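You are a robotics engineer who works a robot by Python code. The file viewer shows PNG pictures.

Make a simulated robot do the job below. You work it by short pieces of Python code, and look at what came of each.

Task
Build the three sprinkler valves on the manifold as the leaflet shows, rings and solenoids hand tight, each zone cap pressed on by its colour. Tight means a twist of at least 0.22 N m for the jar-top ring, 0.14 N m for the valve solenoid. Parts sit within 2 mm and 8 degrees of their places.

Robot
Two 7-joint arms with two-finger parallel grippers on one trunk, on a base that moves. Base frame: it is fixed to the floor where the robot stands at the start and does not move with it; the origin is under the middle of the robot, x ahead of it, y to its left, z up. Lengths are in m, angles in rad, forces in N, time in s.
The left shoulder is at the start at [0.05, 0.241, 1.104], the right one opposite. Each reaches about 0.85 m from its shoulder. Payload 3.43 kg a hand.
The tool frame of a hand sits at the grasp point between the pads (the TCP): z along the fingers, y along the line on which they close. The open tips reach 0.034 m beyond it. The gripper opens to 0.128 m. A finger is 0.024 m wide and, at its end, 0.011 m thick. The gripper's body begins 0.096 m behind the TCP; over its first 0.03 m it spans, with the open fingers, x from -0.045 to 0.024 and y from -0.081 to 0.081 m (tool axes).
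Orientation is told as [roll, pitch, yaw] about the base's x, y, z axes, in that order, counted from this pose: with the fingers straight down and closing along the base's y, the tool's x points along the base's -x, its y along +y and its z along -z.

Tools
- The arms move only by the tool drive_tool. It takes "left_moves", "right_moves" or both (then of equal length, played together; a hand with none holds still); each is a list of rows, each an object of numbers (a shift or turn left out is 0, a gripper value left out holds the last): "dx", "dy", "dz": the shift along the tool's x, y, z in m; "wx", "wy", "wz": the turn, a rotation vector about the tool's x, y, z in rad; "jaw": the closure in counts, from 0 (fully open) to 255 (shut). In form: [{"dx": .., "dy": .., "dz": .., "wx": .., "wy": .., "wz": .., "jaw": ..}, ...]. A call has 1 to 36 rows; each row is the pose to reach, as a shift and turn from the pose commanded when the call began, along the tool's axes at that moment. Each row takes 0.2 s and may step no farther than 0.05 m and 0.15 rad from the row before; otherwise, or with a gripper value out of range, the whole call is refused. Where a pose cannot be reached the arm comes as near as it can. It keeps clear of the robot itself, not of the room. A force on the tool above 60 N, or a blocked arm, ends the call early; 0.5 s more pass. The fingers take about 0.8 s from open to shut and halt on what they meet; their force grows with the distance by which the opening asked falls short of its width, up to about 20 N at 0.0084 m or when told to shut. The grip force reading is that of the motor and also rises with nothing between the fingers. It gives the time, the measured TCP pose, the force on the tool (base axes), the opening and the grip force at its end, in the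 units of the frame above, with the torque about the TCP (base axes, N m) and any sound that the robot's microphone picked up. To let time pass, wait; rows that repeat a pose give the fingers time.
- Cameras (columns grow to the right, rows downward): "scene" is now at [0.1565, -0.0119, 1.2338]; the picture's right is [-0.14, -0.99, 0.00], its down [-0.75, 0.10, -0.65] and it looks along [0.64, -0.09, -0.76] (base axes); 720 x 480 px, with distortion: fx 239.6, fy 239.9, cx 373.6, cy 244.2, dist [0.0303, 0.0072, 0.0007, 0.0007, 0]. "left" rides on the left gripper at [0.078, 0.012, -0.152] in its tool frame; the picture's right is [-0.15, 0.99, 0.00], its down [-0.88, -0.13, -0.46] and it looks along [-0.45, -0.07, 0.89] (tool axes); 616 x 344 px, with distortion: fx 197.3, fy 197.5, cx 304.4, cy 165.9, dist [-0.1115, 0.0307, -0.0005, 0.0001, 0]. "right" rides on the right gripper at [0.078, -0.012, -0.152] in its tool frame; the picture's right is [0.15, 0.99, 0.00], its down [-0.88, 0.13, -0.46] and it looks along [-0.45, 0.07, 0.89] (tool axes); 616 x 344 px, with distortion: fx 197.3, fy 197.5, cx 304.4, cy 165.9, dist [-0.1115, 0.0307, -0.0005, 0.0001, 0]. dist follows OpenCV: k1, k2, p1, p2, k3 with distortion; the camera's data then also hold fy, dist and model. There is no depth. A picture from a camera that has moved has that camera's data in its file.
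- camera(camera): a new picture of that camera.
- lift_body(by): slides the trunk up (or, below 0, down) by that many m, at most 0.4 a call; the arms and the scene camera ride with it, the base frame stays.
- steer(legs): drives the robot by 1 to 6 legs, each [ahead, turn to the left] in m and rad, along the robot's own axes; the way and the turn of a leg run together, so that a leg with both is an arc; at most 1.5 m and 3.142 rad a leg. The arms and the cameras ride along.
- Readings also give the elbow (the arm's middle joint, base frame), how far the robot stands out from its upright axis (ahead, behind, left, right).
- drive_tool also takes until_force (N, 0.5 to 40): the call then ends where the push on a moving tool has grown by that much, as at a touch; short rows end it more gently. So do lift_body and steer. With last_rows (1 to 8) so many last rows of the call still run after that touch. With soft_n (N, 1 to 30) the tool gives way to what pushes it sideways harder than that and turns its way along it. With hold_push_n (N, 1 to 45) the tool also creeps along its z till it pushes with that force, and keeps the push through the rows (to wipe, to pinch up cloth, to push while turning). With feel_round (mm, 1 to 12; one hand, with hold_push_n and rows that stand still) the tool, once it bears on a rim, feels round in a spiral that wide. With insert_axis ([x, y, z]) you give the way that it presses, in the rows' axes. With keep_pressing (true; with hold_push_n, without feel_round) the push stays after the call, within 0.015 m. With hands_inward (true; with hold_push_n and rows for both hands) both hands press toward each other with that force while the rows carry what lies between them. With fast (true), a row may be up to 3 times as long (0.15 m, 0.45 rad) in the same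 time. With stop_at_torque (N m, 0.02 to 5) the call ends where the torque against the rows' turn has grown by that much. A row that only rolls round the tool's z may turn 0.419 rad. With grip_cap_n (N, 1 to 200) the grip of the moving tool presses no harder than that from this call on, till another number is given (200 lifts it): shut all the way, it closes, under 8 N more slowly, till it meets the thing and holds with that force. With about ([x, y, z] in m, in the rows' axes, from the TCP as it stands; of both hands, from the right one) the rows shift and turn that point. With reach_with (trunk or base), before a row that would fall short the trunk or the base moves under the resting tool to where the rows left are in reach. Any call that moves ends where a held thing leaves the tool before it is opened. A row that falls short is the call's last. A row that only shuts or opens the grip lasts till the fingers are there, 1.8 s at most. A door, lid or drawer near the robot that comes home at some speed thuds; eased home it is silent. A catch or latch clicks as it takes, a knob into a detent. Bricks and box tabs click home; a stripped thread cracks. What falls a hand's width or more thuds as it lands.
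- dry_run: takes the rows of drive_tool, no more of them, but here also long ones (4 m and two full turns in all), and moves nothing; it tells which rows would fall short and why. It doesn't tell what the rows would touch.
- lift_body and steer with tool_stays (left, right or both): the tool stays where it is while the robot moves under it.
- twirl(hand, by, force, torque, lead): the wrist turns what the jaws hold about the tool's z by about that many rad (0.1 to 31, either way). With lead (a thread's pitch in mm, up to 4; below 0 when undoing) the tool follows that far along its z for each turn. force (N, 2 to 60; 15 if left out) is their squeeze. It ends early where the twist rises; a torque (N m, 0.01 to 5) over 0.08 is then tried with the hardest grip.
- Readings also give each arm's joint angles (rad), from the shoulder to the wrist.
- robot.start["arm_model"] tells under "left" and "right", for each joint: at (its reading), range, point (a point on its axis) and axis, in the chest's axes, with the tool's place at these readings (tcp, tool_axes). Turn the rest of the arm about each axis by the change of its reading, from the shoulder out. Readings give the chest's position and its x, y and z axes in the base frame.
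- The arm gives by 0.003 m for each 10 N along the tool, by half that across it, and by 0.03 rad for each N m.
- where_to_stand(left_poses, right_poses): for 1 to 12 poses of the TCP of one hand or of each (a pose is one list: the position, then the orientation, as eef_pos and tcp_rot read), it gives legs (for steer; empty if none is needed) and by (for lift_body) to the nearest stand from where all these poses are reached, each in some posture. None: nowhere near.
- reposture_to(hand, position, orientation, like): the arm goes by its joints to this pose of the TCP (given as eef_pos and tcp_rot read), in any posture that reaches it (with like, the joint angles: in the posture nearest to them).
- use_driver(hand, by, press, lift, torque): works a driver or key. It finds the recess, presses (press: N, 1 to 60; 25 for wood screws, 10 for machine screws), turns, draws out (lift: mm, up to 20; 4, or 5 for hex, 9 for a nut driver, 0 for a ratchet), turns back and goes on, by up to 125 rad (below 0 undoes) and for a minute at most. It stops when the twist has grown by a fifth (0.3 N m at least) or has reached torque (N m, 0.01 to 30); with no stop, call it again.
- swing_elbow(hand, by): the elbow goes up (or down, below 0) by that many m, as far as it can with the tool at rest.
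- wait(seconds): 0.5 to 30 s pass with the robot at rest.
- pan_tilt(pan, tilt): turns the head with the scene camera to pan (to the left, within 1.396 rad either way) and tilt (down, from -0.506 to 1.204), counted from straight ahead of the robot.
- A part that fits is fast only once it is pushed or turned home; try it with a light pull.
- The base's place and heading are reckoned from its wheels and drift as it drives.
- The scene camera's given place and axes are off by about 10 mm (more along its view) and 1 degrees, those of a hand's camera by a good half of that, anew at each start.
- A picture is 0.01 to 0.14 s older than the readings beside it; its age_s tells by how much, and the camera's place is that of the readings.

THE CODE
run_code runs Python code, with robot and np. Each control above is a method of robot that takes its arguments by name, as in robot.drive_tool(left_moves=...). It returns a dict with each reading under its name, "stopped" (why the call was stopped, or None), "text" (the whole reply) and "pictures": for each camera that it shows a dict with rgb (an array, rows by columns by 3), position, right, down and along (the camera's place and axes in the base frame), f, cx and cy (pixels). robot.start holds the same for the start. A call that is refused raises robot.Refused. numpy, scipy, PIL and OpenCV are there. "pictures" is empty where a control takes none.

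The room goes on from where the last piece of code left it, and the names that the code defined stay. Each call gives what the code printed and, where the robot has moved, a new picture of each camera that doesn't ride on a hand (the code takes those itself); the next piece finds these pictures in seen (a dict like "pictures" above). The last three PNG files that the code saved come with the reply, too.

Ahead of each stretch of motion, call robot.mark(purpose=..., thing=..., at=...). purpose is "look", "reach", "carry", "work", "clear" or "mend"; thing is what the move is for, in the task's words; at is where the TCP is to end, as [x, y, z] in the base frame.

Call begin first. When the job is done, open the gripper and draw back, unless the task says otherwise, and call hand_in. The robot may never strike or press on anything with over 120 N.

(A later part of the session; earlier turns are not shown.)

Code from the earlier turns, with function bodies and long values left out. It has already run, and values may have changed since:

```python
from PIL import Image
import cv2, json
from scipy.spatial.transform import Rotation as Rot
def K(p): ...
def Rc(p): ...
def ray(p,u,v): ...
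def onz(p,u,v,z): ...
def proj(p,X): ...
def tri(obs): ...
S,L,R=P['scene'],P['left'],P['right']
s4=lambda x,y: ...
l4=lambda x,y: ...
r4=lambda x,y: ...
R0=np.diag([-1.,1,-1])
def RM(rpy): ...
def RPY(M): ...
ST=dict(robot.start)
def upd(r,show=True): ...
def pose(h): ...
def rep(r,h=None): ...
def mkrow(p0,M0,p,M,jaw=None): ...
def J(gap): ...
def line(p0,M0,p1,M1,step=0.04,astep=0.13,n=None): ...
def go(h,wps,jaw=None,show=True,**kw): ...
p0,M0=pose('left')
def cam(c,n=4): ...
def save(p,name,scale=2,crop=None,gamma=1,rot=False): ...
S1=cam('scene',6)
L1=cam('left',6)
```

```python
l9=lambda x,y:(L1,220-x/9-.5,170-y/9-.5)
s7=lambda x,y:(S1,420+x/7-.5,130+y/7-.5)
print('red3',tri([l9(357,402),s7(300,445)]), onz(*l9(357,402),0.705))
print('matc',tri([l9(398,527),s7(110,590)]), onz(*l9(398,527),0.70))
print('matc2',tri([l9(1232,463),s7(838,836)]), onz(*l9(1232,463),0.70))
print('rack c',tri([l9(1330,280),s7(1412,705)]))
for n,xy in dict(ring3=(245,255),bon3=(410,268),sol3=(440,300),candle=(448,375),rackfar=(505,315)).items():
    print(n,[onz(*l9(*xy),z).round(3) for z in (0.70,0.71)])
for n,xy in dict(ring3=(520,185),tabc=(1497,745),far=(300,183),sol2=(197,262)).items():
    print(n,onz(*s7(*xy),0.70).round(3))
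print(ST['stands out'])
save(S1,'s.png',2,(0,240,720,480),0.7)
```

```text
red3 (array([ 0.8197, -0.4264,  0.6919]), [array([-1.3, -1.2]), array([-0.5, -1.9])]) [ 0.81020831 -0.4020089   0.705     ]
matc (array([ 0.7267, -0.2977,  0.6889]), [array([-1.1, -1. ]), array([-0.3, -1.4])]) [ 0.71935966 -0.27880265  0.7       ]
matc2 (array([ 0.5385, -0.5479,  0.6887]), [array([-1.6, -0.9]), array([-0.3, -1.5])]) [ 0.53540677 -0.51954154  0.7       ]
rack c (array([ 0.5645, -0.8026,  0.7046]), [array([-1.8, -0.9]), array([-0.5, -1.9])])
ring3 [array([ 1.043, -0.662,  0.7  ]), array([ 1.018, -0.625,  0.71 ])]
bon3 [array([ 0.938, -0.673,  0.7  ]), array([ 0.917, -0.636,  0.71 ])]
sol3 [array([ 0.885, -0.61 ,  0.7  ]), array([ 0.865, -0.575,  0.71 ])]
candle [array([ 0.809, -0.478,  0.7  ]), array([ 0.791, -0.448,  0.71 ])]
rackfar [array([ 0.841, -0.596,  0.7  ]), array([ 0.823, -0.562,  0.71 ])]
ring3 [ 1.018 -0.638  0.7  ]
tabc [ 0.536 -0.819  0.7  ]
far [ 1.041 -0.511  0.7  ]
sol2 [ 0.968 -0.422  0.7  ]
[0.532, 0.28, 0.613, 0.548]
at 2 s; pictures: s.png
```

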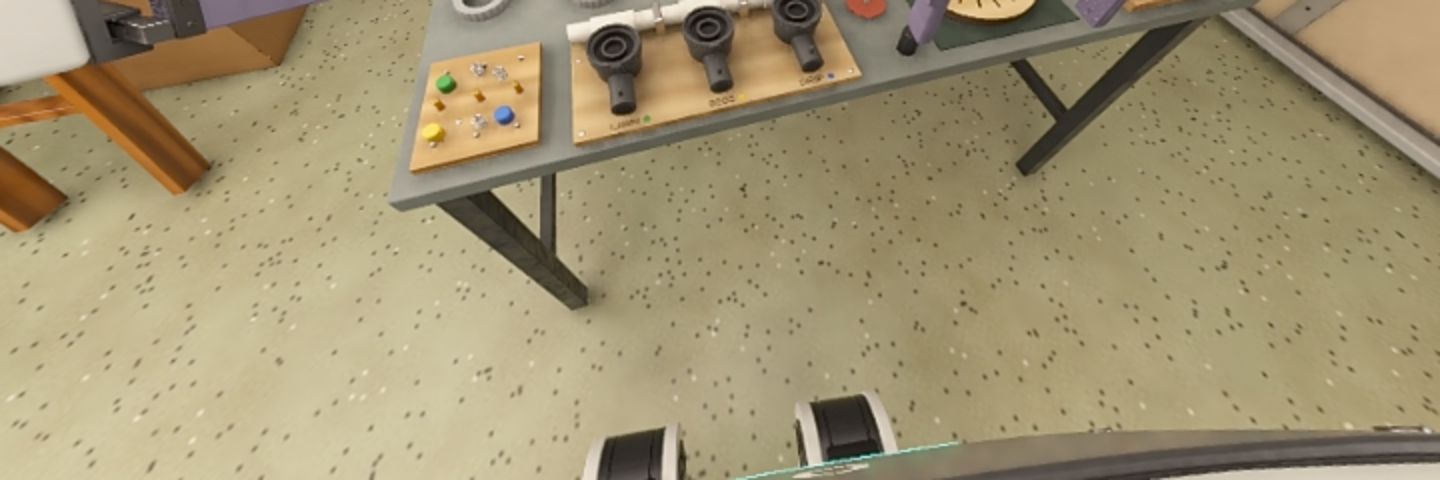

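```python
print('legs',onz(S1,288,391,0).round(3),onz(S1,512,325,0).round(3), onz(S1,222,342,0.67).round(3),onz(S1,590,254,0.67).round(3))
print('wheelL',tri([(S1,317,460),l4(797,60),r4(1060,120)]))
print('wheelR',tri([(S1,420,443),l4(598,95),r4(868,85)]))
AM=robot.start['arm_model']
def fk(h,q,full=False):
    m=AM[h]; T=np.eye(4); pts=[];axs=[]
    for i in range(7):
        a=np.array(m['axis'][i]); a=a/np.linalg.norm(a); c=np.array(m['point'][i])
        pts.append(T[:3,:3]@c+T[:3,3]); axs.append(T[:3,:3]@a)
        Rr=Rot.from_rotvec(a*(q[i]-m['at'][i])).as_matrix(); D=np.eye(4); D[:3,:3]=Rr; D[:3,3]=c-Rr@c; T=T@D
    p=T[:3,:3]@np.array(m['tcp'])+T[:3,3]; M=T[:3,:3]@np.array(m['tool_axes']).T
    return (p,M,np.array(pts),np.array(axs)) if full else (p,M)
p,M=fk('left',ST['left_joint angles']); print(p+ST['chest position'],RPY(M),ST['chest position'],ST['robot x, y, heading'])
p,M=pose('left'); print(p+M@[0.078,0.012,-0.152],L1['position'])
for h in ('left','right'):
    for pos in ([0.6,0.0,0.78],[1.0,-0.66,0.72]):
        try: print(h,pos,robot.where_to_stand(**{h+'_poses':[pos+[0,0,0.14]]})['text'])
        except Exception as e: print(e)
```

```text
legs [0.412 0.333 0.   ] [ 0.556 -0.791  0.   ] [0.392 0.301 0.67 ] [ 0.51  -0.693  0.67 ]
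wheelL (array([0.1675, 0.1276, 0.4147]), [array([0.6, 0.1]), array([0.4, 0.5]), array([ 0.3, -0.4])])
wheelR (array([ 0.1677, -0.1334,  0.412 ]), [array([-0.7, -2.3]), array([0.8, 1.2]), array([ 0. , -3.1])])
[0.4707366  0.32123715 0.97834126] [-6.24938871e-04 -1.04901385e+00 -3.80177578e-01] [-0.0007, 0.0004, 1.1006] [0.0015, -0.003, 0.005]
[0.31705297 0.39689457 0.98645969] [0.3166 0.393  0.9871]
left [0.6, 0.0, 0.78] legs: [[0.15, 0.0]]
by: 0.0
left [1.0, -0.66, 0.72] legs: [[0.0, -1.107], [0.6708, 0.0], [0.0, 0.059]]
by: -0.1
right [0.6, 0.0, 0.78] legs: [[0.15, 0.0]]
by: 0.0
right [1.0, -0.66, 0.72] legs: [[0.0, -1.107], [0.6708, 0.0], [0.0, 2.154]]
by: 0.0
at 2 s; pictures: scene
```

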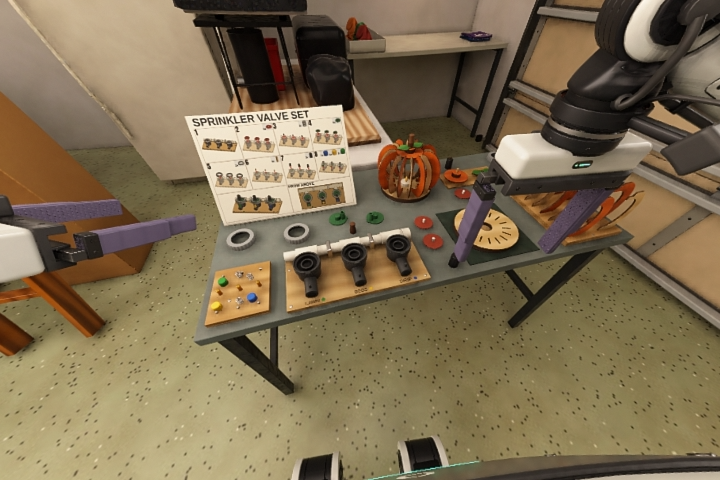

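```python
import time
def rodr(a,t):
    Kx=np.array([[0,-a[2],a[1]],[a[2],0,-a[0]],[-a[1],a[0],0]]); return np.eye(3)+np.sin(t)*Kx+(1-np.cos(t))*Kx@Kx
_AM={h:(np.array(AM[h]['axis'])/np.linalg.norm(AM[h]['axis'],axis=1)[:,None],np.array(AM[h]['point']),np.array(AM[h]['at']),np.array(AM[h]['tcp']),np.array(AM[h]['tool_axes']).T,np.array(AM[h]['range'])) for h in AM}
def fk(h,q,full=False):
    A,C,at,tcp,TA,_=_AM[h]; Rm=np.eye(3);t=np.zeros(3); pts=[];axs=[]
    for i in range(7):
        pts.append(Rm@C[i]+t); axs.append(Rm@A[i])
        Rr=rodr(A[i],q[i]-at[i]); t=t+Rm@(C[i]-Rr@C[i]); Rm=Rm@Rr
    p=Rm@tcp+t; M=Rm@TA
    return (p,M,np.array(pts),np.array(axs)) if full else (p,M)
def ik(h,p,M,q0=None,marg=0.05,it=60):
    rg=_AM[h][5]; q=np.array(_AM[h][2] if q0 is None else q0,float); mid=rg.mean(1); half=(rg[:,1]-rg[:,0])/2
    for k in range(it):
        pp,MM,pts,axs=fk(h,q,True)
        e=np.r_[p-pp,0.3*cv2.Rodrigues(M@MM.T)[0].ravel()]
        Jm=np.r_[np.cross(axs,pp-pts).T,0.3*axs.T]
        Ji=Jm.T@np.linalg.inv(Jm@Jm.T+2e-4*np.eye(6))
        z=(q-mid)/half; dq=Ji@e+(np.eye(7)-Ji@Jm)@(-0.1*z**5)*(k<it-10)
        dq*=min(1,0.3/np.abs(dq).max()); q=np.clip(q+dq,rg[:,0]+marg,rg[:,1]-marg)
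    pp,MM,pts,axs=fk(h,q,True)
    return q,np.linalg.norm(p-pp)+0.3*np.linalg.norm(cv2.Rodrigues(M@MM.T)[0]),pts
TY=0.126; eu=np.array([np.cos(TY),np.sin(TY)]); ev=np.array([np.sin(TY),-np.cos(TY)]); O=np.array([0.389,0.341])
def Rz(a): return rodr(np.array([0,0,1.]),a)
def test(ub,vb,hd,zc,verbose=True):
    out=[]
    tg=[('left','V1',0.10,0.248,0.79),('left','V1hi',0.10,0.248,0.88),('left','V2',0.10,0.368,0.79),('left','V2hi',0.10,0.368,0.88),('left','V3',0.10,0.488,0.79),('left','cap3',0.04,0.488,0.77),('left','cap2',0.04,0.368,0.77),
        ('left','trayA',0.04,0.03,0.74),('left','trayB',0.08,0.12,0.74),('left','ring2',0.298,0.06,0.73),('left','red1',0.129,0.61,0.73),('left','sol1',0.037,0.625,0.75),
        ('right','V1',0.10,0.248,0.79),('right','V2',0.10,0.368,0.79),('right','V3',0.10,0.488,0.79),('right','V3hi',0.10,0.488,0.88),('right','red3',0.322,0.808,0.73),('right','sol3',0.372,1.006,0.75),('right','sol2',0.478,0.83,0.75),('right','bon3',0.414,1.077,0.74),('right','ring3',0.50,1.06,0.73)]
    for h,n,u,v,z in tg:
        p=Rz(-hd)@np.array([u-ub,-(v-vb),z-zc]); sh=_AM[h][1][1]
        best=None
        for tilt in (0,0.1,0.2,0.3,0.4,0.5,0.6,0.7,0.8):
            yaw=-hd if tilt==0 else np.arctan2(*(p-sh)[1::-1])
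            q,e,pts=ik(h,p,RM((0,-tilt,yaw)),it=40)
            if e<0.002: best=tilt;break
        out.append((h[0]+n,best))
        if verbose: print(h,n,'tilt',best,q.round(2),'elbow',(pts[3]+[0,0,zc]).round(2))
    return out
test(-0.23,0.60,0.1,1.10)
```

```text
left V1 tilt 0 [ 1.3   1.27 -1.52  2.13 -1.75  1.43 -2.37] elbow [0.16 0.53 1.07]
left V1hi tilt 0 [ 1.51  1.29 -1.45  2.16 -1.55  1.64 -2.37] elbow [0.16 0.53 1.1 ]
left V2 tilt 0 [ 1.39  0.93 -1.64  2.2  -1.78  1.46 -1.96] elbow [0.25 0.48 1.06]
left V2hi tilt 0 [ 1.63  0.94 -1.58  2.23 -1.52  1.58 -1.96] elbow [0.25 0.48 1.11]
left V3 tilt 0 [ 1.48  0.51 -1.73  2.09 -1.74  1.43 -1.64] elbow [0.33 0.38 1.07]
left cap3 tilt 0 [ 1.42  0.52 -1.79  2.27 -1.87  1.43 -1.45] elbow [0.32 0.38 1.05]
left cap2 tilt 0 [ 1.29  1.01 -1.67  2.39 -1.92  1.45 -1.84] elbow [0.22 0.49 1.05]
left trayA tilt 0.1 [ 1.1   1.67 -1.55  1.83 -1.74  1.07 -2.09] elbow [0.04 0.55 1.11]
left trayB tilt 0 [ 1.12  1.48 -1.5   1.89 -1.73  1.23 -2.8 ] elbow [0.09 0.55 1.08]
left ring2 tilt 0.1 [ 1.29  0.82 -1.52  0.82 -1.65  1.24 -2.7 ] elbow [0.27 0.45 1.04]
left red1 tilt 0 [ 1.37  0.08 -1.79  1.66 -1.8   1.36 -1.61] elbow [0.35 0.25 1.03]
left sol1 tilt 0 [ 1.42  0.02 -1.83  1.93 -1.81  1.38 -1.28] elbow [0.36 0.23 1.05]
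right V1 tilt 0.8 [ 1.29 -0.33 -1.82  1.4  -2.5   0.85 -2.1 ] elbow [ 0.32 -0.12  1.02]
right V2 tilt 0.1 [ 1.43 -0.34 -1.69  1.27 -1.74  1.39 -2.48] elbow [ 0.33 -0.12  1.06]
right V3 tilt 0 [ 1.44 -0.   -1.68  1.68 -1.72  1.48 -1.35] elbow [ 0.36 -0.22  1.06]
right V3hi tilt 0 [ 1.67  0.   -1.61  1.7  -1.48  1.52 -1.34] elbow [ 0.36 -0.22  1.13]
right red3 tilt 0 [ 1.23  0.71 -1.46  1.37 -1.8   1.41 -2.38] elbow [ 0.28 -0.43  1.02]
right sol3 tilt 0.1 [ 1.2   0.92 -1.32  1.08 -1.8   1.34 -2.58] elbow [ 0.24 -0.48  1.03]
right sol2 tilt 0.2 [ 1.33  0.35 -1.41  0.53 -1.81  1.22 -2.86] elbow [ 0.34 -0.33  1.03]
right bon3 tilt 0.2 [ 1.22  0.82 -1.3   0.7  -1.8   1.21 -2.76] elbow [ 0.26 -0.46  1.03]
right ring3 tilt 0.5 [ 1.21  0.63 -1.33  0.46 -1.87  0.84 -2.83] elbow [ 0.3  -0.41  1.01]
at 2 s; pictures: none, as the robot has not moved
```

```python
for ub,vb,hd,zc in [(-0.23,0.60,0.2,1.10),(-0.23,0.63,0.25,1.10),(-0.23,0.57,0.2,1.10),(-0.22,0.62,0.3,1.07),(-0.21,0.60,0.2,1.05)]:
    print((ub,vb,hd,zc),[o for o in test(ub,vb,hd,zc,False) if o[1]!=0])
for p,us in ((L,(100,200,300,400,500)),(R,(200,300,400,500,600))):
    for u in us: print(u,onz(p,u,0,0.7).round(3),onz(p,u,0,0.55).round(3))
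save(R,'r.png',5,(300,0,540,80),0.7); save(L,'l.png',5,(160,0,400,80),0.7)
```

```text
(-0.23, 0.6, 0.2, 1.1) [('ltrayA', 0.1), ('lring2', 0.1), ('rV1', 0.6), ('rsol2', 0.1), ('rbon3', 0.1), ('rring3', 0.4)]
(-0.23, 0.63, 0.25, 1.1) [('ltrayA', 0.1), ('lring2', 0.2), ('rV1', 0.6), ('rsol2', 0.1), ('rbon3', 0.1), ('rring3', 0.3)]
(-0.23, 0.57, 0.2, 1.1) [('ltrayA', 0.1), ('lring2', 0.1), ('rV1', 0.4), ('rsol3', 0.1), ('rsol2', 0.1), ('rbon3', 0.1), ('rring3', 0.5)]
code9:21: RuntimeWarning: divide by zero encountered in scalar divide
  dq*=min(1,0.3/np.abs(dq).max()); q=np.clip(q+dq,rg[:,0]+marg,rg[:,1]-marg)
(-0.22, 0.62, 0.3, 1.07) [('ltrayA', 0.1), ('lring2', 0.2), ('rV1', 0.5), ('rbon3', 0.1), ('rring3', 0.2)]
(-0.21, 0.6, 0.2, 1.05) [('ltrayA', 0.1), ('lring2', 0.1), ('rV1', 0.6), ('rbon3', 0.1), ('rring3', 0.3)]
100 [ 0.108 -0.303  0.7  ] [ 0.047 -0.427  0.55 ]
200 [ 0.138 -0.114  0.7  ] [ 0.087 -0.174  0.55 ]
300 [0.17  0.073 0.7  ] [0.13  0.076 0.55 ]
400 [0.194 0.261 0.7  ] [0.162 0.327 0.55 ]
500 [0.219 0.452 0.7  ] [0.195 0.582 0.55 ]
200 [ 0.207 -0.451  0.7  ] [ 0.176 -0.523  0.55 ]
300 [ 0.185 -0.272  0.7  ] [ 0.146 -0.281  0.55 ]
400 [ 0.155 -0.095  0.7  ] [ 0.105 -0.041  0.55 ]
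500 [0.125 0.086 0.7  ] [0.064 0.203 0.55 ]
600 [0.115 0.245 0.7  ] [0.051 0.42  0.55 ]
at 2 s; pictures: r.png, l.png
```

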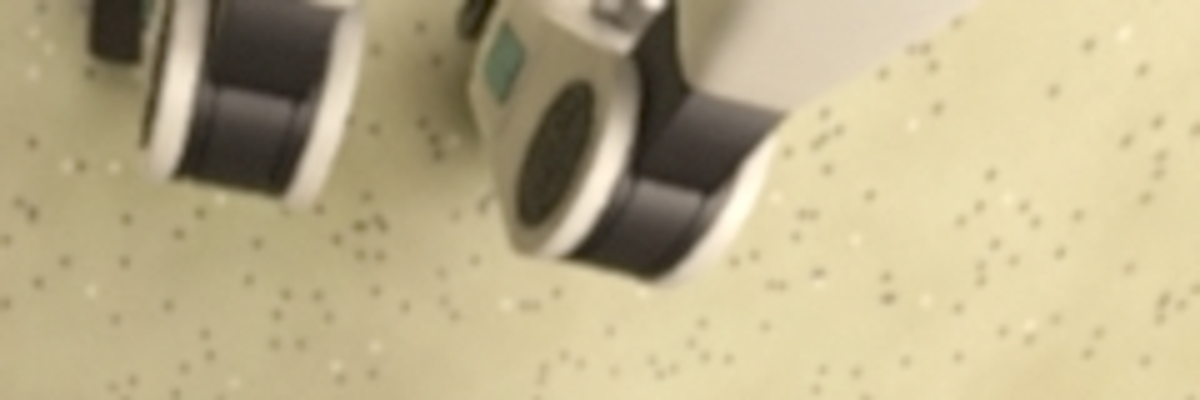

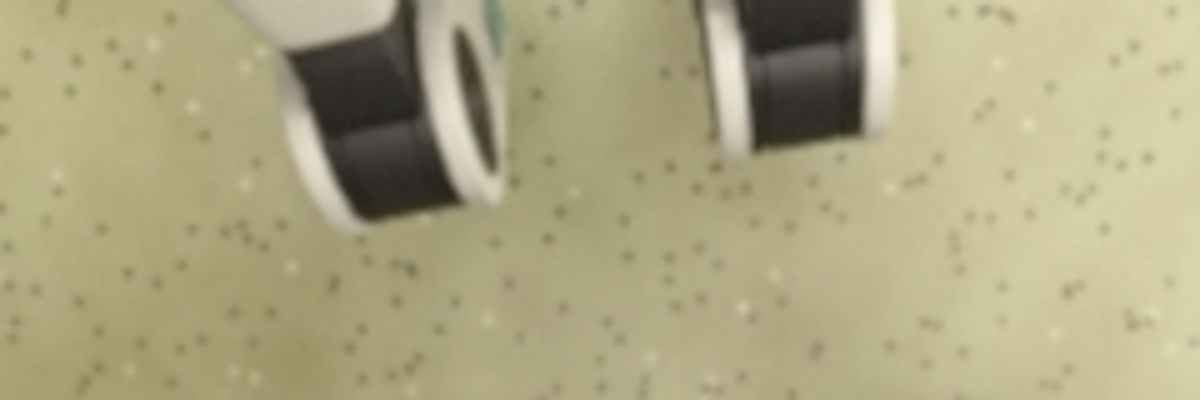

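```python
LOG=[]
def shot(c,n=4,tag=''):
    p=cam(c,n); p['cam']=c; p['tag']=tag; p['st']={k:v for k,v in ST.items() if k not in('arm_model','text')}; p['id']=len(LOG); LOG.append(p); return p
for p,c,st in ((S,'scene',robot.start),(L,'left',robot.start),(R,'right',robot.start),(S1,'scene',ST),(L1,'left',ST)):
    p['cam']=c;p['tag']='stand0';p['st']={k:v for k,v in st.items() if k not in('arm_model','text','pictures')};p['id']=len(LOG);LOG.append(p)
print(tri([(S1,341.3,104.3),(L1,706/2.5-.5,433/2.5-.5)]))
p0,M0=pose('left')
wps=line(p0,M0,np.array([0.38,0.27,0.97]),RM((0,0,0.15)))
print(robot.dry_run(left_moves=[mkrow(p0,M0,*w) for w in wps])['text'])
robot.mark(purpose='reach',thing='the valve parts on the table',at=[0.38,0.27,0.97])
r=go('left',wps)
a=shot('left',tag='stand0'); b=shot('right',tag='stand0')
save(a,'l.png',2.5)
print(ST['stands out'],ST['left_elbow'],ST['right_elbow'],ST['chest position'])
```

```text
(array([ 0.9658, -0.0207,  0.9546]), [array([-1.4, -2.7]), array([-1.3, -1.6])])
every row is in reach
t 4.6 stopped: None
  left [0.3777, 0.2687, 0.9713] [0.004, 0.0, 0.147] F [0.5, 0.3, -0.7] T [0.01, -0.01, -0.02] gap 0.1284 gf 0.1 q [1.66, 1.072, -1.306, 2.065, -1.365, 1.854, -1.967]
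  > left joints allow a turn about the tool's z of: [1.047, -4.887]
[0.426, 0.28, 0.57, 0.547] [0.2128, 0.5015, 1.1179] [0.2507, -0.4759, 1.0727] [-0.0002, -0.001, 1.1001]
at 5 s; pictures: scene, l.png
```

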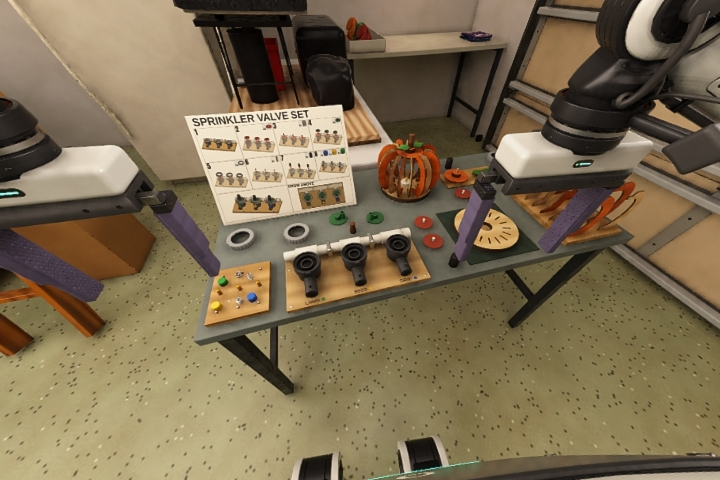

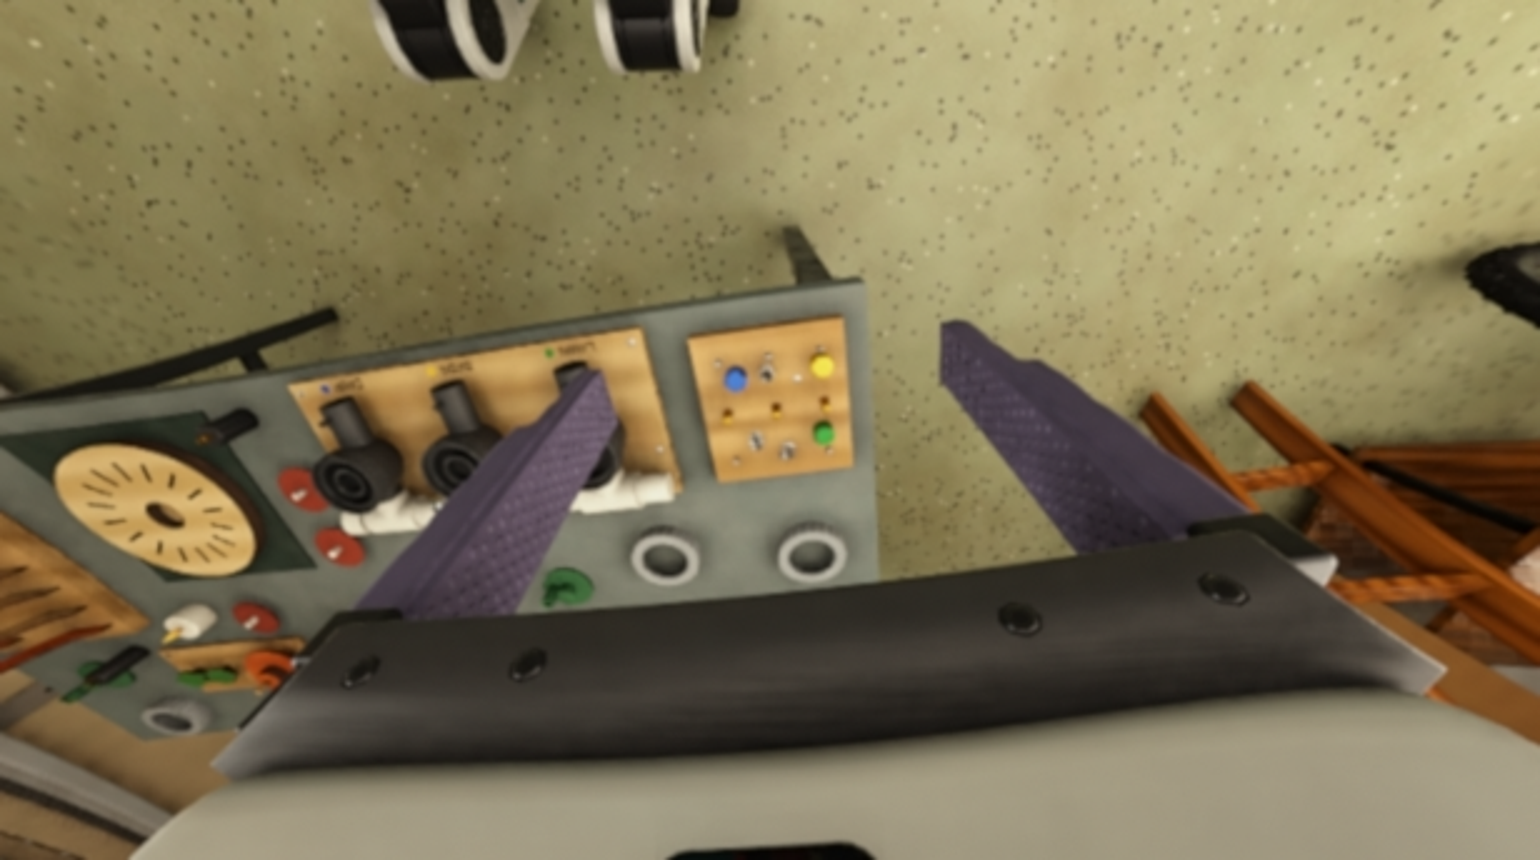

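```python
robot.mark(purpose='look',thing='the way to the table',at=list(ST['right_eef_pos']))
r=upd(robot.pan_tilt(pan=-1.3,tilt=0.9)); print(r['head pan, tilt'])
```

```text
[-1.299, 0.902]
at 6 s; pictures: scene
```

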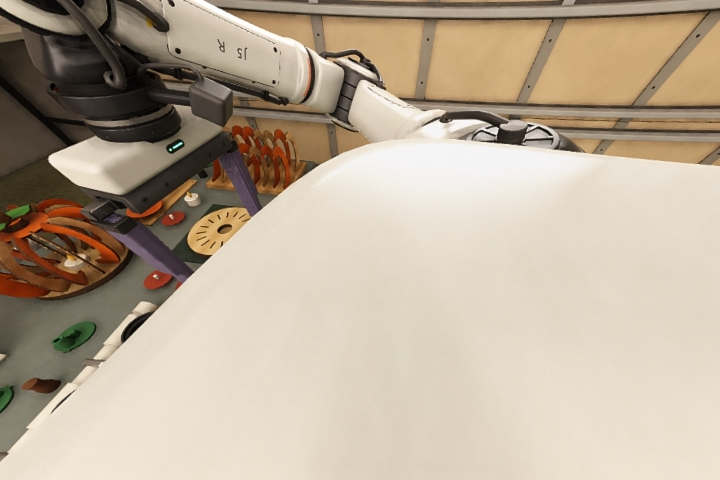

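```python
shot('scene',2,'stand0')
robot.mark(purpose='reach',thing='the manifold and the valve parts',at=[0.52,0.10,0.97])
upd(robot.pan_tilt(pan=0.0,tilt=0.95))
r=upd(robot.steer(legs=[[0,-1.153],[0.352,0],[0,1.499]])); rep(r); print(r['robot x, y, heading'],r['chest position'])
a=shot('left',tag='mid'); b=shot('right',tag='mid'); c=shot('scene',tag='mid')
save(a,'l.png',2); save(b,'r.png',2)
```

```text
t 17.1 stopped: None
  left [0.4155, 0.0514, 0.9702] [0.002, -0.001, 0.467] F [0.3, 0.0, 0.5] T [0.02, -0.01, 0.02] gap 0.1284 gf 0.0 q [1.656, 1.072, -1.302, 2.065, -1.368, 1.852, -1.972]
  right [0.5674, -0.4309, 0.9725] [0.0, -0.001, 0.321] F [-0.3, -0.7, 0.3] T [0.03, 0.01, 0.0] gap 0.1282 gf 0.1 q [1.393, 0.916, -0.974, 2.094, -1.431, 2.018, -1.963]
[0.1404, -0.3237, 0.318] [0.1386, -0.3249, 1.0994]
at 17 s; pictures: scene, l.png, r.png
```

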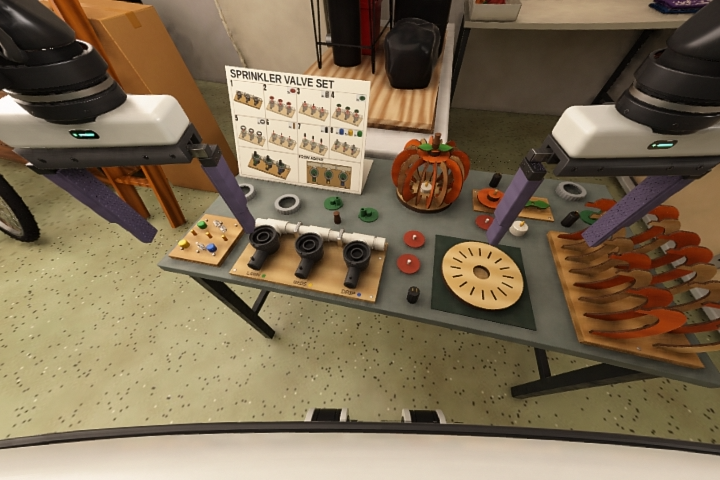

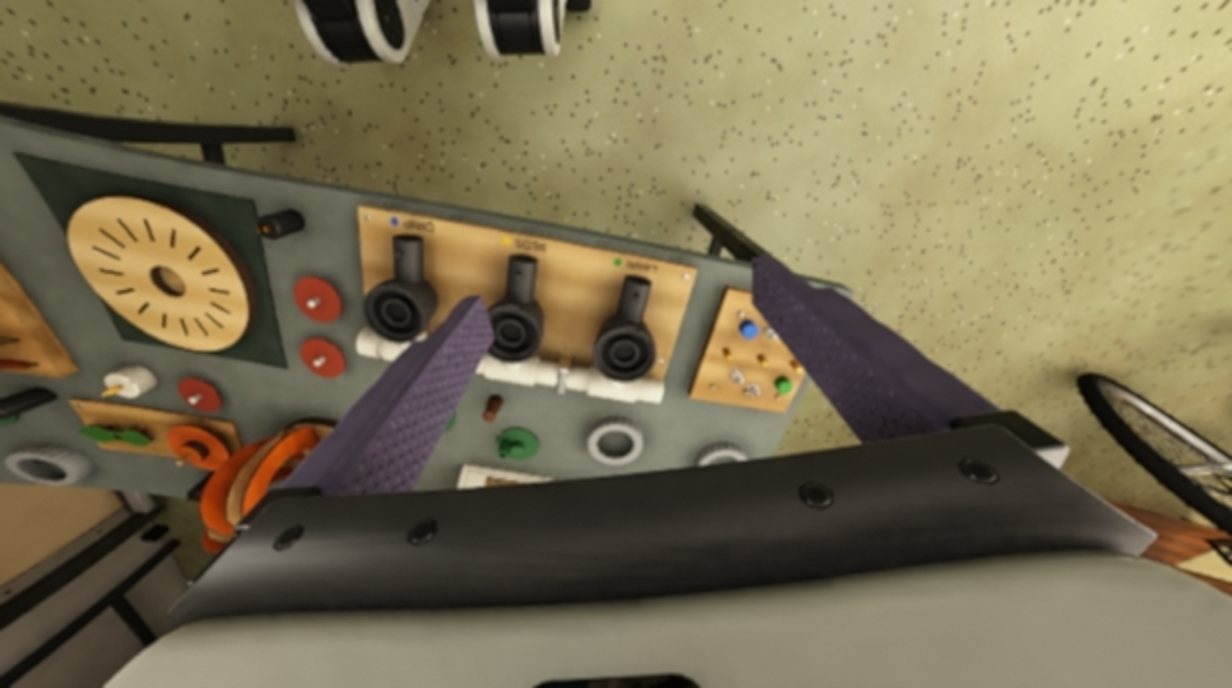

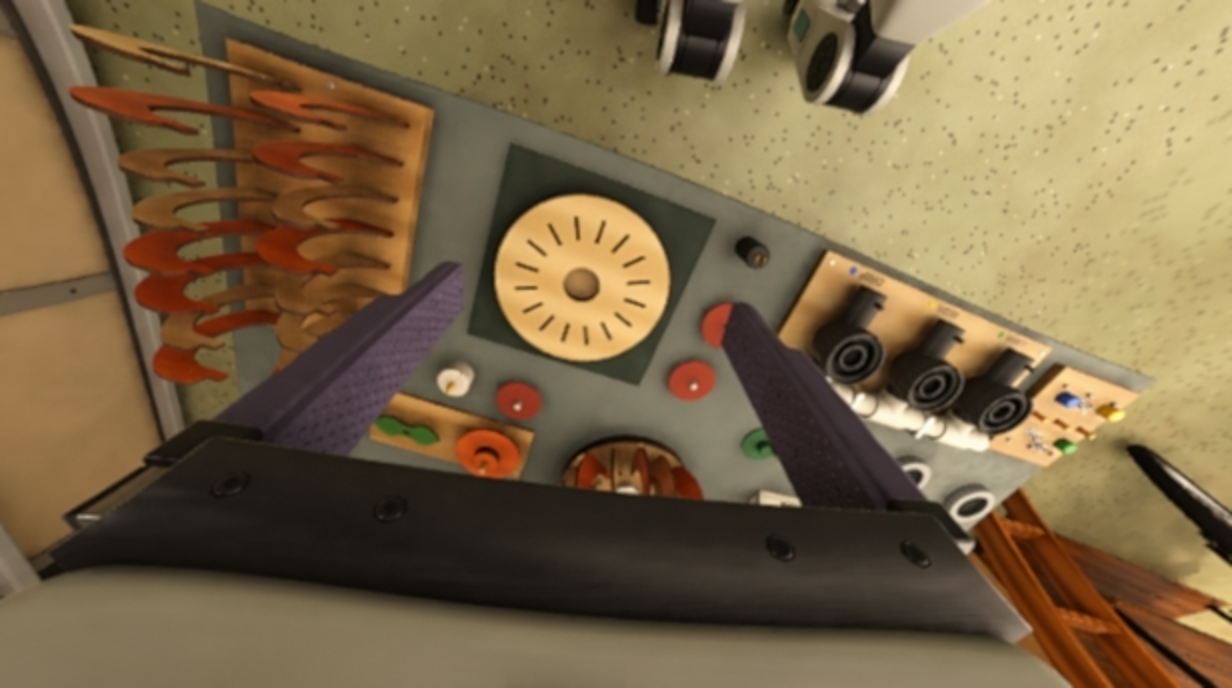

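```python
A_,B_,C_=a,b,c
h2=lambda p,x,y:(p,x/2-.5,y/2-.5)
print('blue dot',tri([h2(a,394,221),h2(b,853,271)]))
print('mat corner',tri([h2(a,16,153),h2(b,513,144)]))
print('mat corner',tri([h2(a,253,200),h2(b,716,219)]))
for uv in [(200,3),(480,104),(760,203),(1153,380)]: print('edge r',onz(*h2(b,*uv),0.70).round(3))
for uv in [(20,130),(330,192),(700,255)]: print('edge l',onz(*h2(a,*uv),0.70).round(3))
for n,uv in dict(ring3=(570,192),bon3=(590,216),sol3=(566,223),sol2=(493,184),red3=(484,222)).items(): print(n,onz(c,*uv,0.70).round(3))
save(c,'s.png',3.5,(300,100,720,400))
```

```text
blue dot (array([ 0.4888, -0.1659,  0.7144]), [array([0.2, 2. ]), array([ 0.5, -1.8])])
mat corner (array([ 0.544 , -0.552 ,  0.7012]), [array([1.9, 2.4]), array([ 0.2, -2.1])])
mat corner (array([ 0.516 , -0.3318,  0.7019]), [array([0.4, 1.7]), array([ 0.4, -1.7])])
edge r [ 0.561 -0.855  0.7  ]
edge r [ 0.528 -0.594  0.7  ]
edge r [ 0.483 -0.297  0.7  ]
edge r [0.41  0.355 0.7  ]
edge l [ 0.515 -0.542  0.7  ]
edge l [ 0.479 -0.246  0.7  ]
edge l [0.424 0.157 0.7  ]
ring3 [ 1.017 -0.672  0.7  ]
bon3 [ 0.925 -0.711  0.7  ]
sol3 [ 0.877 -0.647  0.7  ]
sol2 [ 0.987 -0.45   0.7  ]
red3 [ 0.811 -0.433  0.7  ]
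at 17 s; pictures: s.png
```

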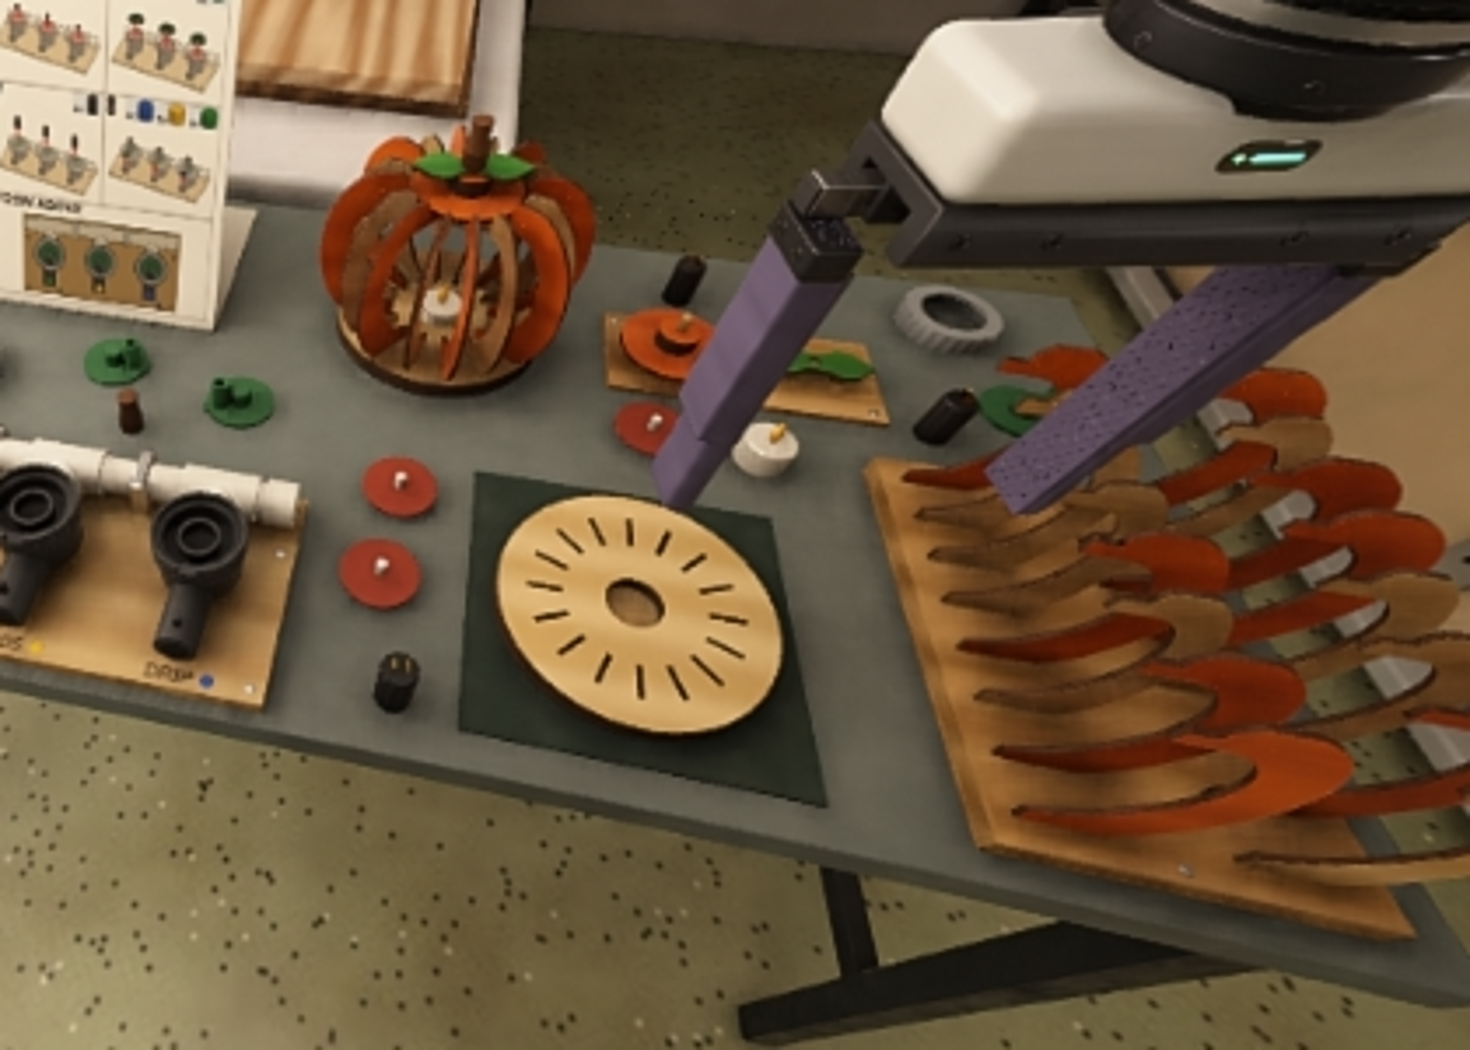

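```python
r=upd(robot.steer(legs=[[0.13,0.04]])); rep(r); print(r['robot x, y, heading'],r['chest position'],r['chest axes'])
a=shot('left',tag='s1'); b=shot('right',tag='s1'); c=shot('scene',tag='s1')
print(a['id'],b['id'],c['id'])
save(a,'l.png',2.5); save(b,'r.png',2.5); save(c,'s.png',2)
```

```text
t 18.7 stopped: None
  left [0.5295, 0.1064, 0.9698] [0.003, -0.001, 0.498] F [-0.1, 0.1, -0.3] T [-0.01, 0.03, 0.0] gap 0.1284 gf 0.1 q [1.656, 1.072, -1.302, 2.065, -1.368, 1.852, -1.97]
  right [0.6977, -0.3698, 0.9712] [-0.001, 0.0, 0.356] F [0.4, -0.4, 0.5] T [-0.01, -0.01, 0.0] gap 0.1282 gf 0.0 q [1.393, 0.916, -0.974, 2.096, -1.431, 2.018, -1.963]
[0.2662, -0.2781, 0.358] [0.2672, -0.2789, 1.1009] [[0.9374, 0.3482, -0.0004], [-0.3482, 0.9374, 0.0], [0.0004, 0.0002, 1.0]]
11 12 13
at 19 s; pictures: scene, l.png, r.png, s.png
```

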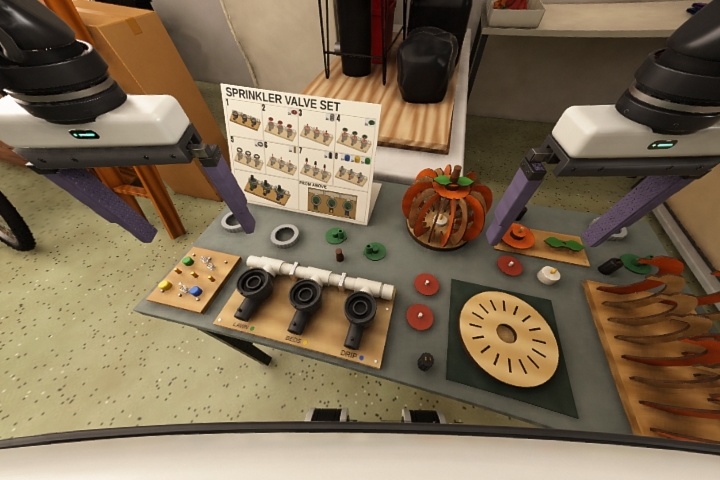

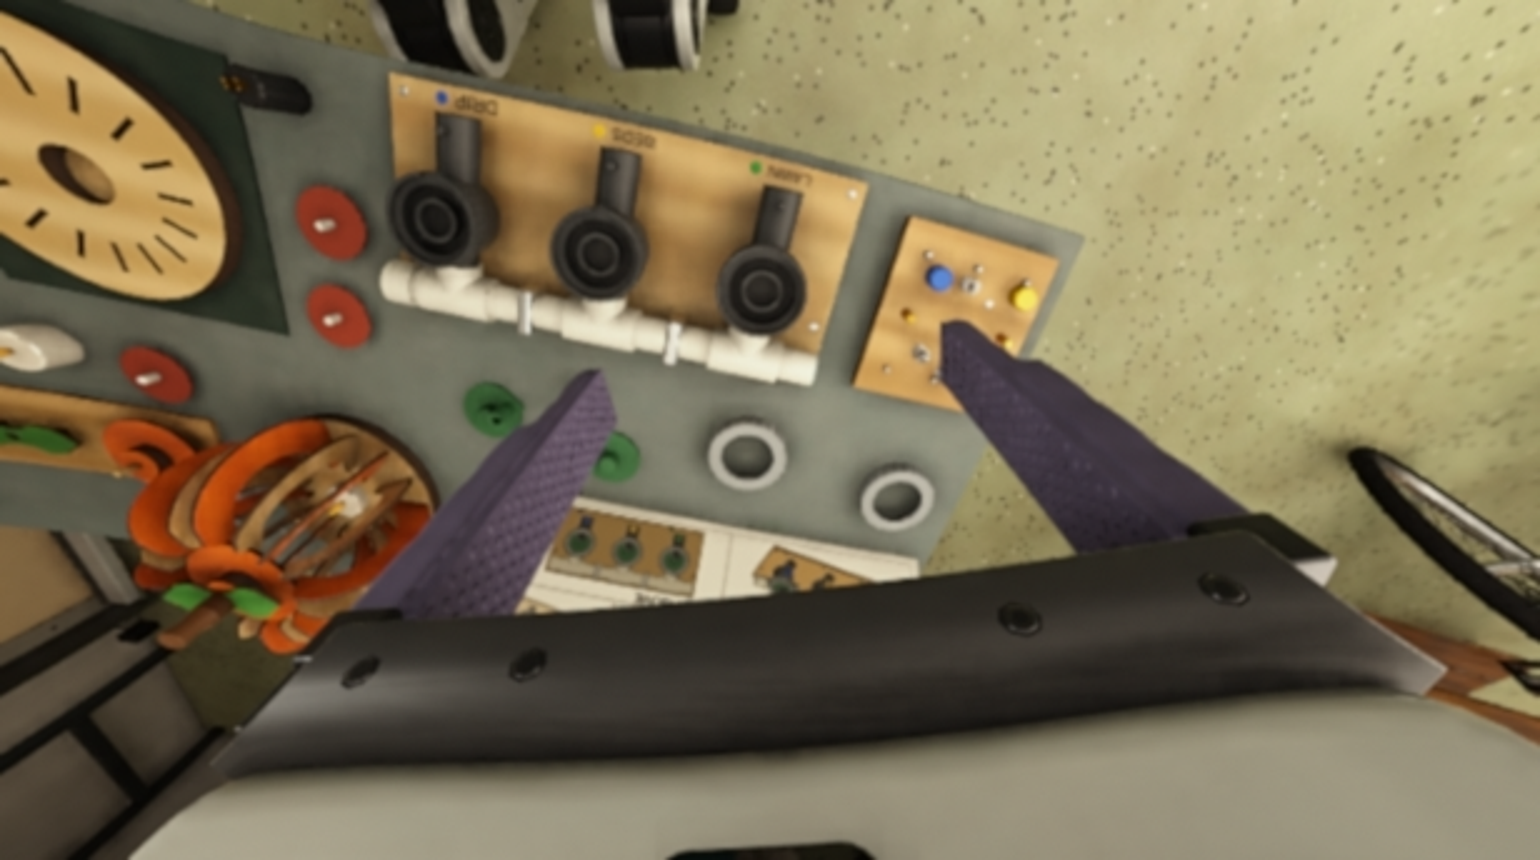

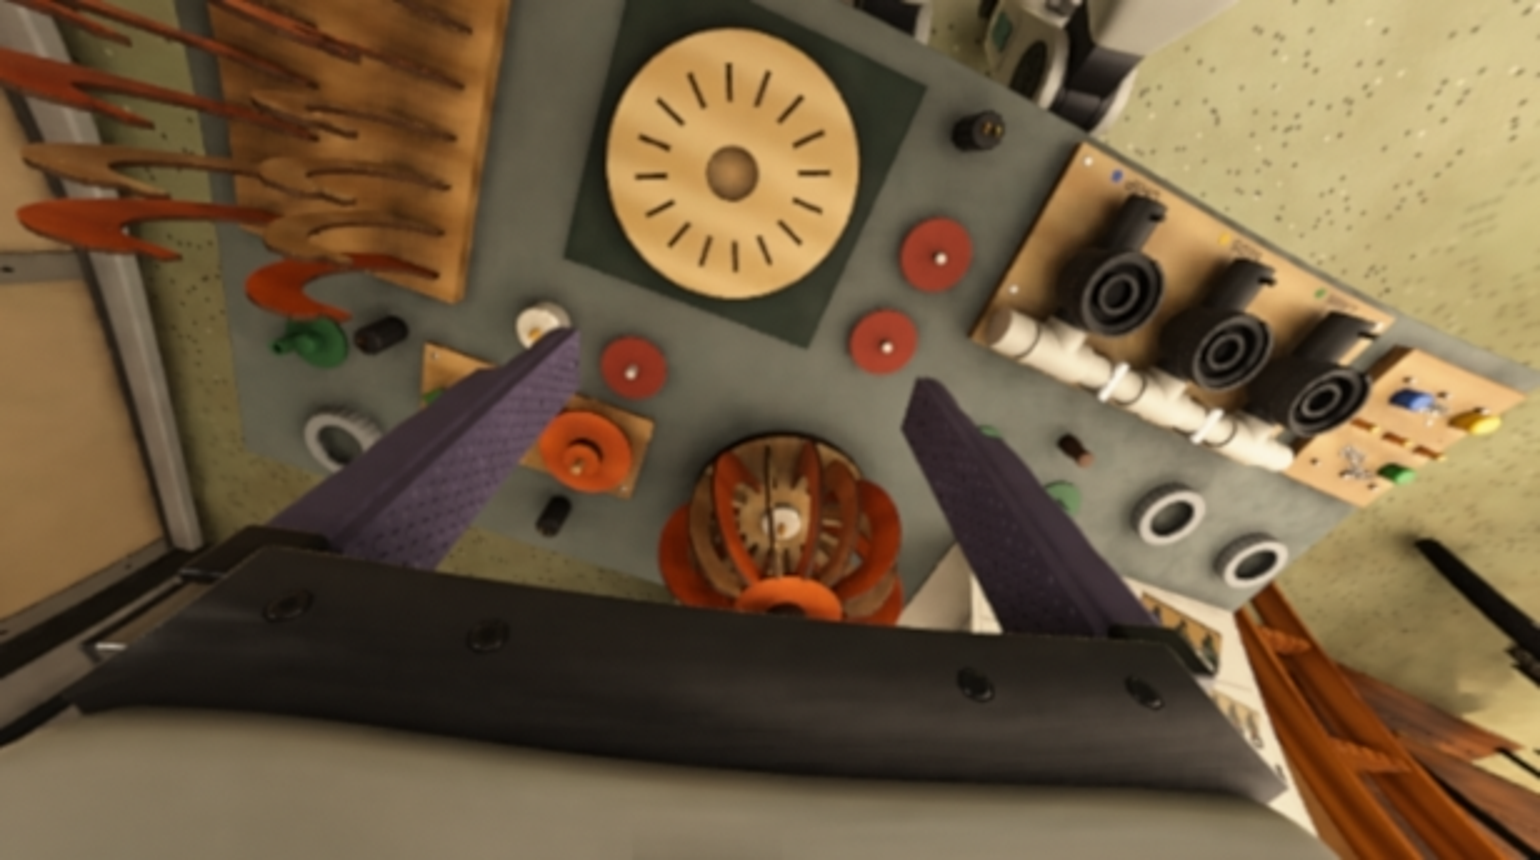

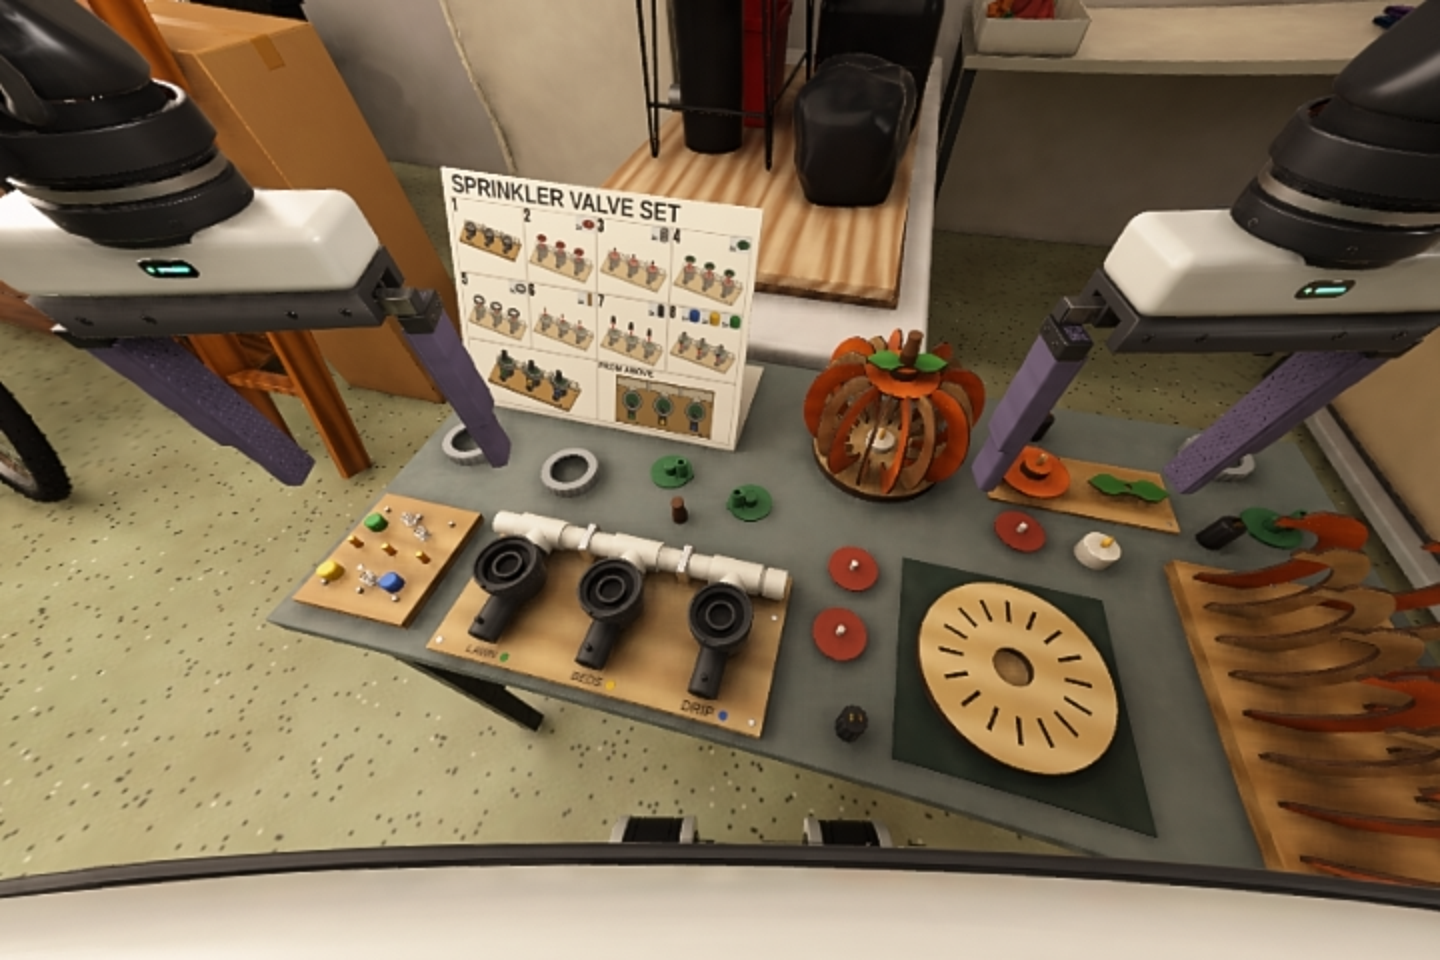

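```python
def chest(st): 
    M=np.array(st['chest axes']).T; U,_,V=np.linalg.svd(M); return np.array(st['chest position']),U@V
def tcp_read(st,h): return np.array(st[h+'_eef_pos']),RM(st[h+'_tcp_rot'])
def tcp_fk(st,h):
    c,C=chest(st); p,M=fk(h,st[h+'_joint angles']); return c+C@p,C@M
np.set_printoptions(suppress=True,linewidth=170,precision=4)
for p in LOG:
    h=p['cam']
    if h=='scene':
        c,C=chest(p['st']); print(p['id'],h,C.T@(p['position']-c),C.T@p['along'],p['st']['head pan, tilt']); continue
    o=[]
    for f in (tcp_read,tcp_fk):
        t,M=f(p['st'],h); o+=[(1000*M.T@(p['position']-t)).round(1),Rot.from_matrix(M.T@Rc(p)).as_rotvec()]
    print(p['id'],h,*o)
# frames at rest: do the readings change from one picture to the next?
for i in range(3):
    r=robot.camera(camera='left'); print(r['pictures']['left']['position'],[k for k in r.keys()][:8], r.get('left_eef_pos'))
```

```text
0 scene [ 0.1574 -0.0126  0.129 ] [ 0.6439 -0.0889 -0.76  ] [-0.138, 0.864]
1 left [  79.    10.  -150.3] [-0.3493 -0.4066  1.6806] [  78.5    8.2 -150.4] [-0.35   -0.407   1.6817]
2 right [  75.1  -11.5 -153.5] [-0.3905 -0.3354  1.3949] [  75.3  -12.7 -152.1] [-0.3914 -0.3376  1.3939]
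3 scene [ 0.1573 -0.0124  0.1304] [ 0.6438 -0.0889 -0.76  ] [-0.138, 0.864]
4 left [  76.9    8.2 -151.4] [-0.3463 -0.4061  1.6812] [  77.1    9.3 -151.5] [-0.3506 -0.4029  1.679 ]
5 left [  77.2    8.2 -151.4] [-0.3484 -0.4067  1.6835] [  78.3    8.8 -151.9] [-0.3492 -0.4067  1.6834]
6 right [  75.1  -11.5 -153.5] [-0.3904 -0.3356  1.3946] [  76.1  -11.1 -153.3] [-0.3904 -0.3364  1.395 ]
7 scene [ 0.0928 -0.0806  0.1268] [ 0.1664 -0.5973 -0.7846] [-1.299, 0.902]
8 left [  79.4   10.  -152. ] [-0.3492 -0.4078  1.683 ] [  77.3   10.  -152.4] [-0.3493 -0.4059  1.6805]
9 right [  77.3  -12.2 -152.5] [-0.3879 -0.3384  1.3936] [  76.5  -12.5 -153.9] [-0.3887 -0.3396  1.3928]
10 scene [ 0.1525 -0.0001  0.1235] [ 0.582  -0.0009 -0.8132] [-0.002, 0.949]
11 left [  78.2    8.8 -152.5] [-0.3483 -0.4085  1.6817] [  77.6    9.7 -151.2] [-0.3488 -0.4072  1.6844]
12 right [  76.2  -12.5 -153.1] [-0.3915 -0.3357  1.3952] [  76.1  -11.8 -152. ] [-0.3911 -0.3361  1.3953]
13 scene [0.1515 0.0001 0.122 ] [ 0.5819 -0.0008 -0.8133] [-0.002, 0.949]
[0.4567 0.0763 1.1222] ['stopped', 'text', 'taken', 'pictures'] None
[0.4567 0.0763 1.1222] ['stopped', 'text', 'taken', 'pictures'] None
[0.4567 0.0763 1.1222] ['stopped', 'text', 'taken', 'pictures'] None
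at 19 s; pictures: none, as the robot has not moved
```

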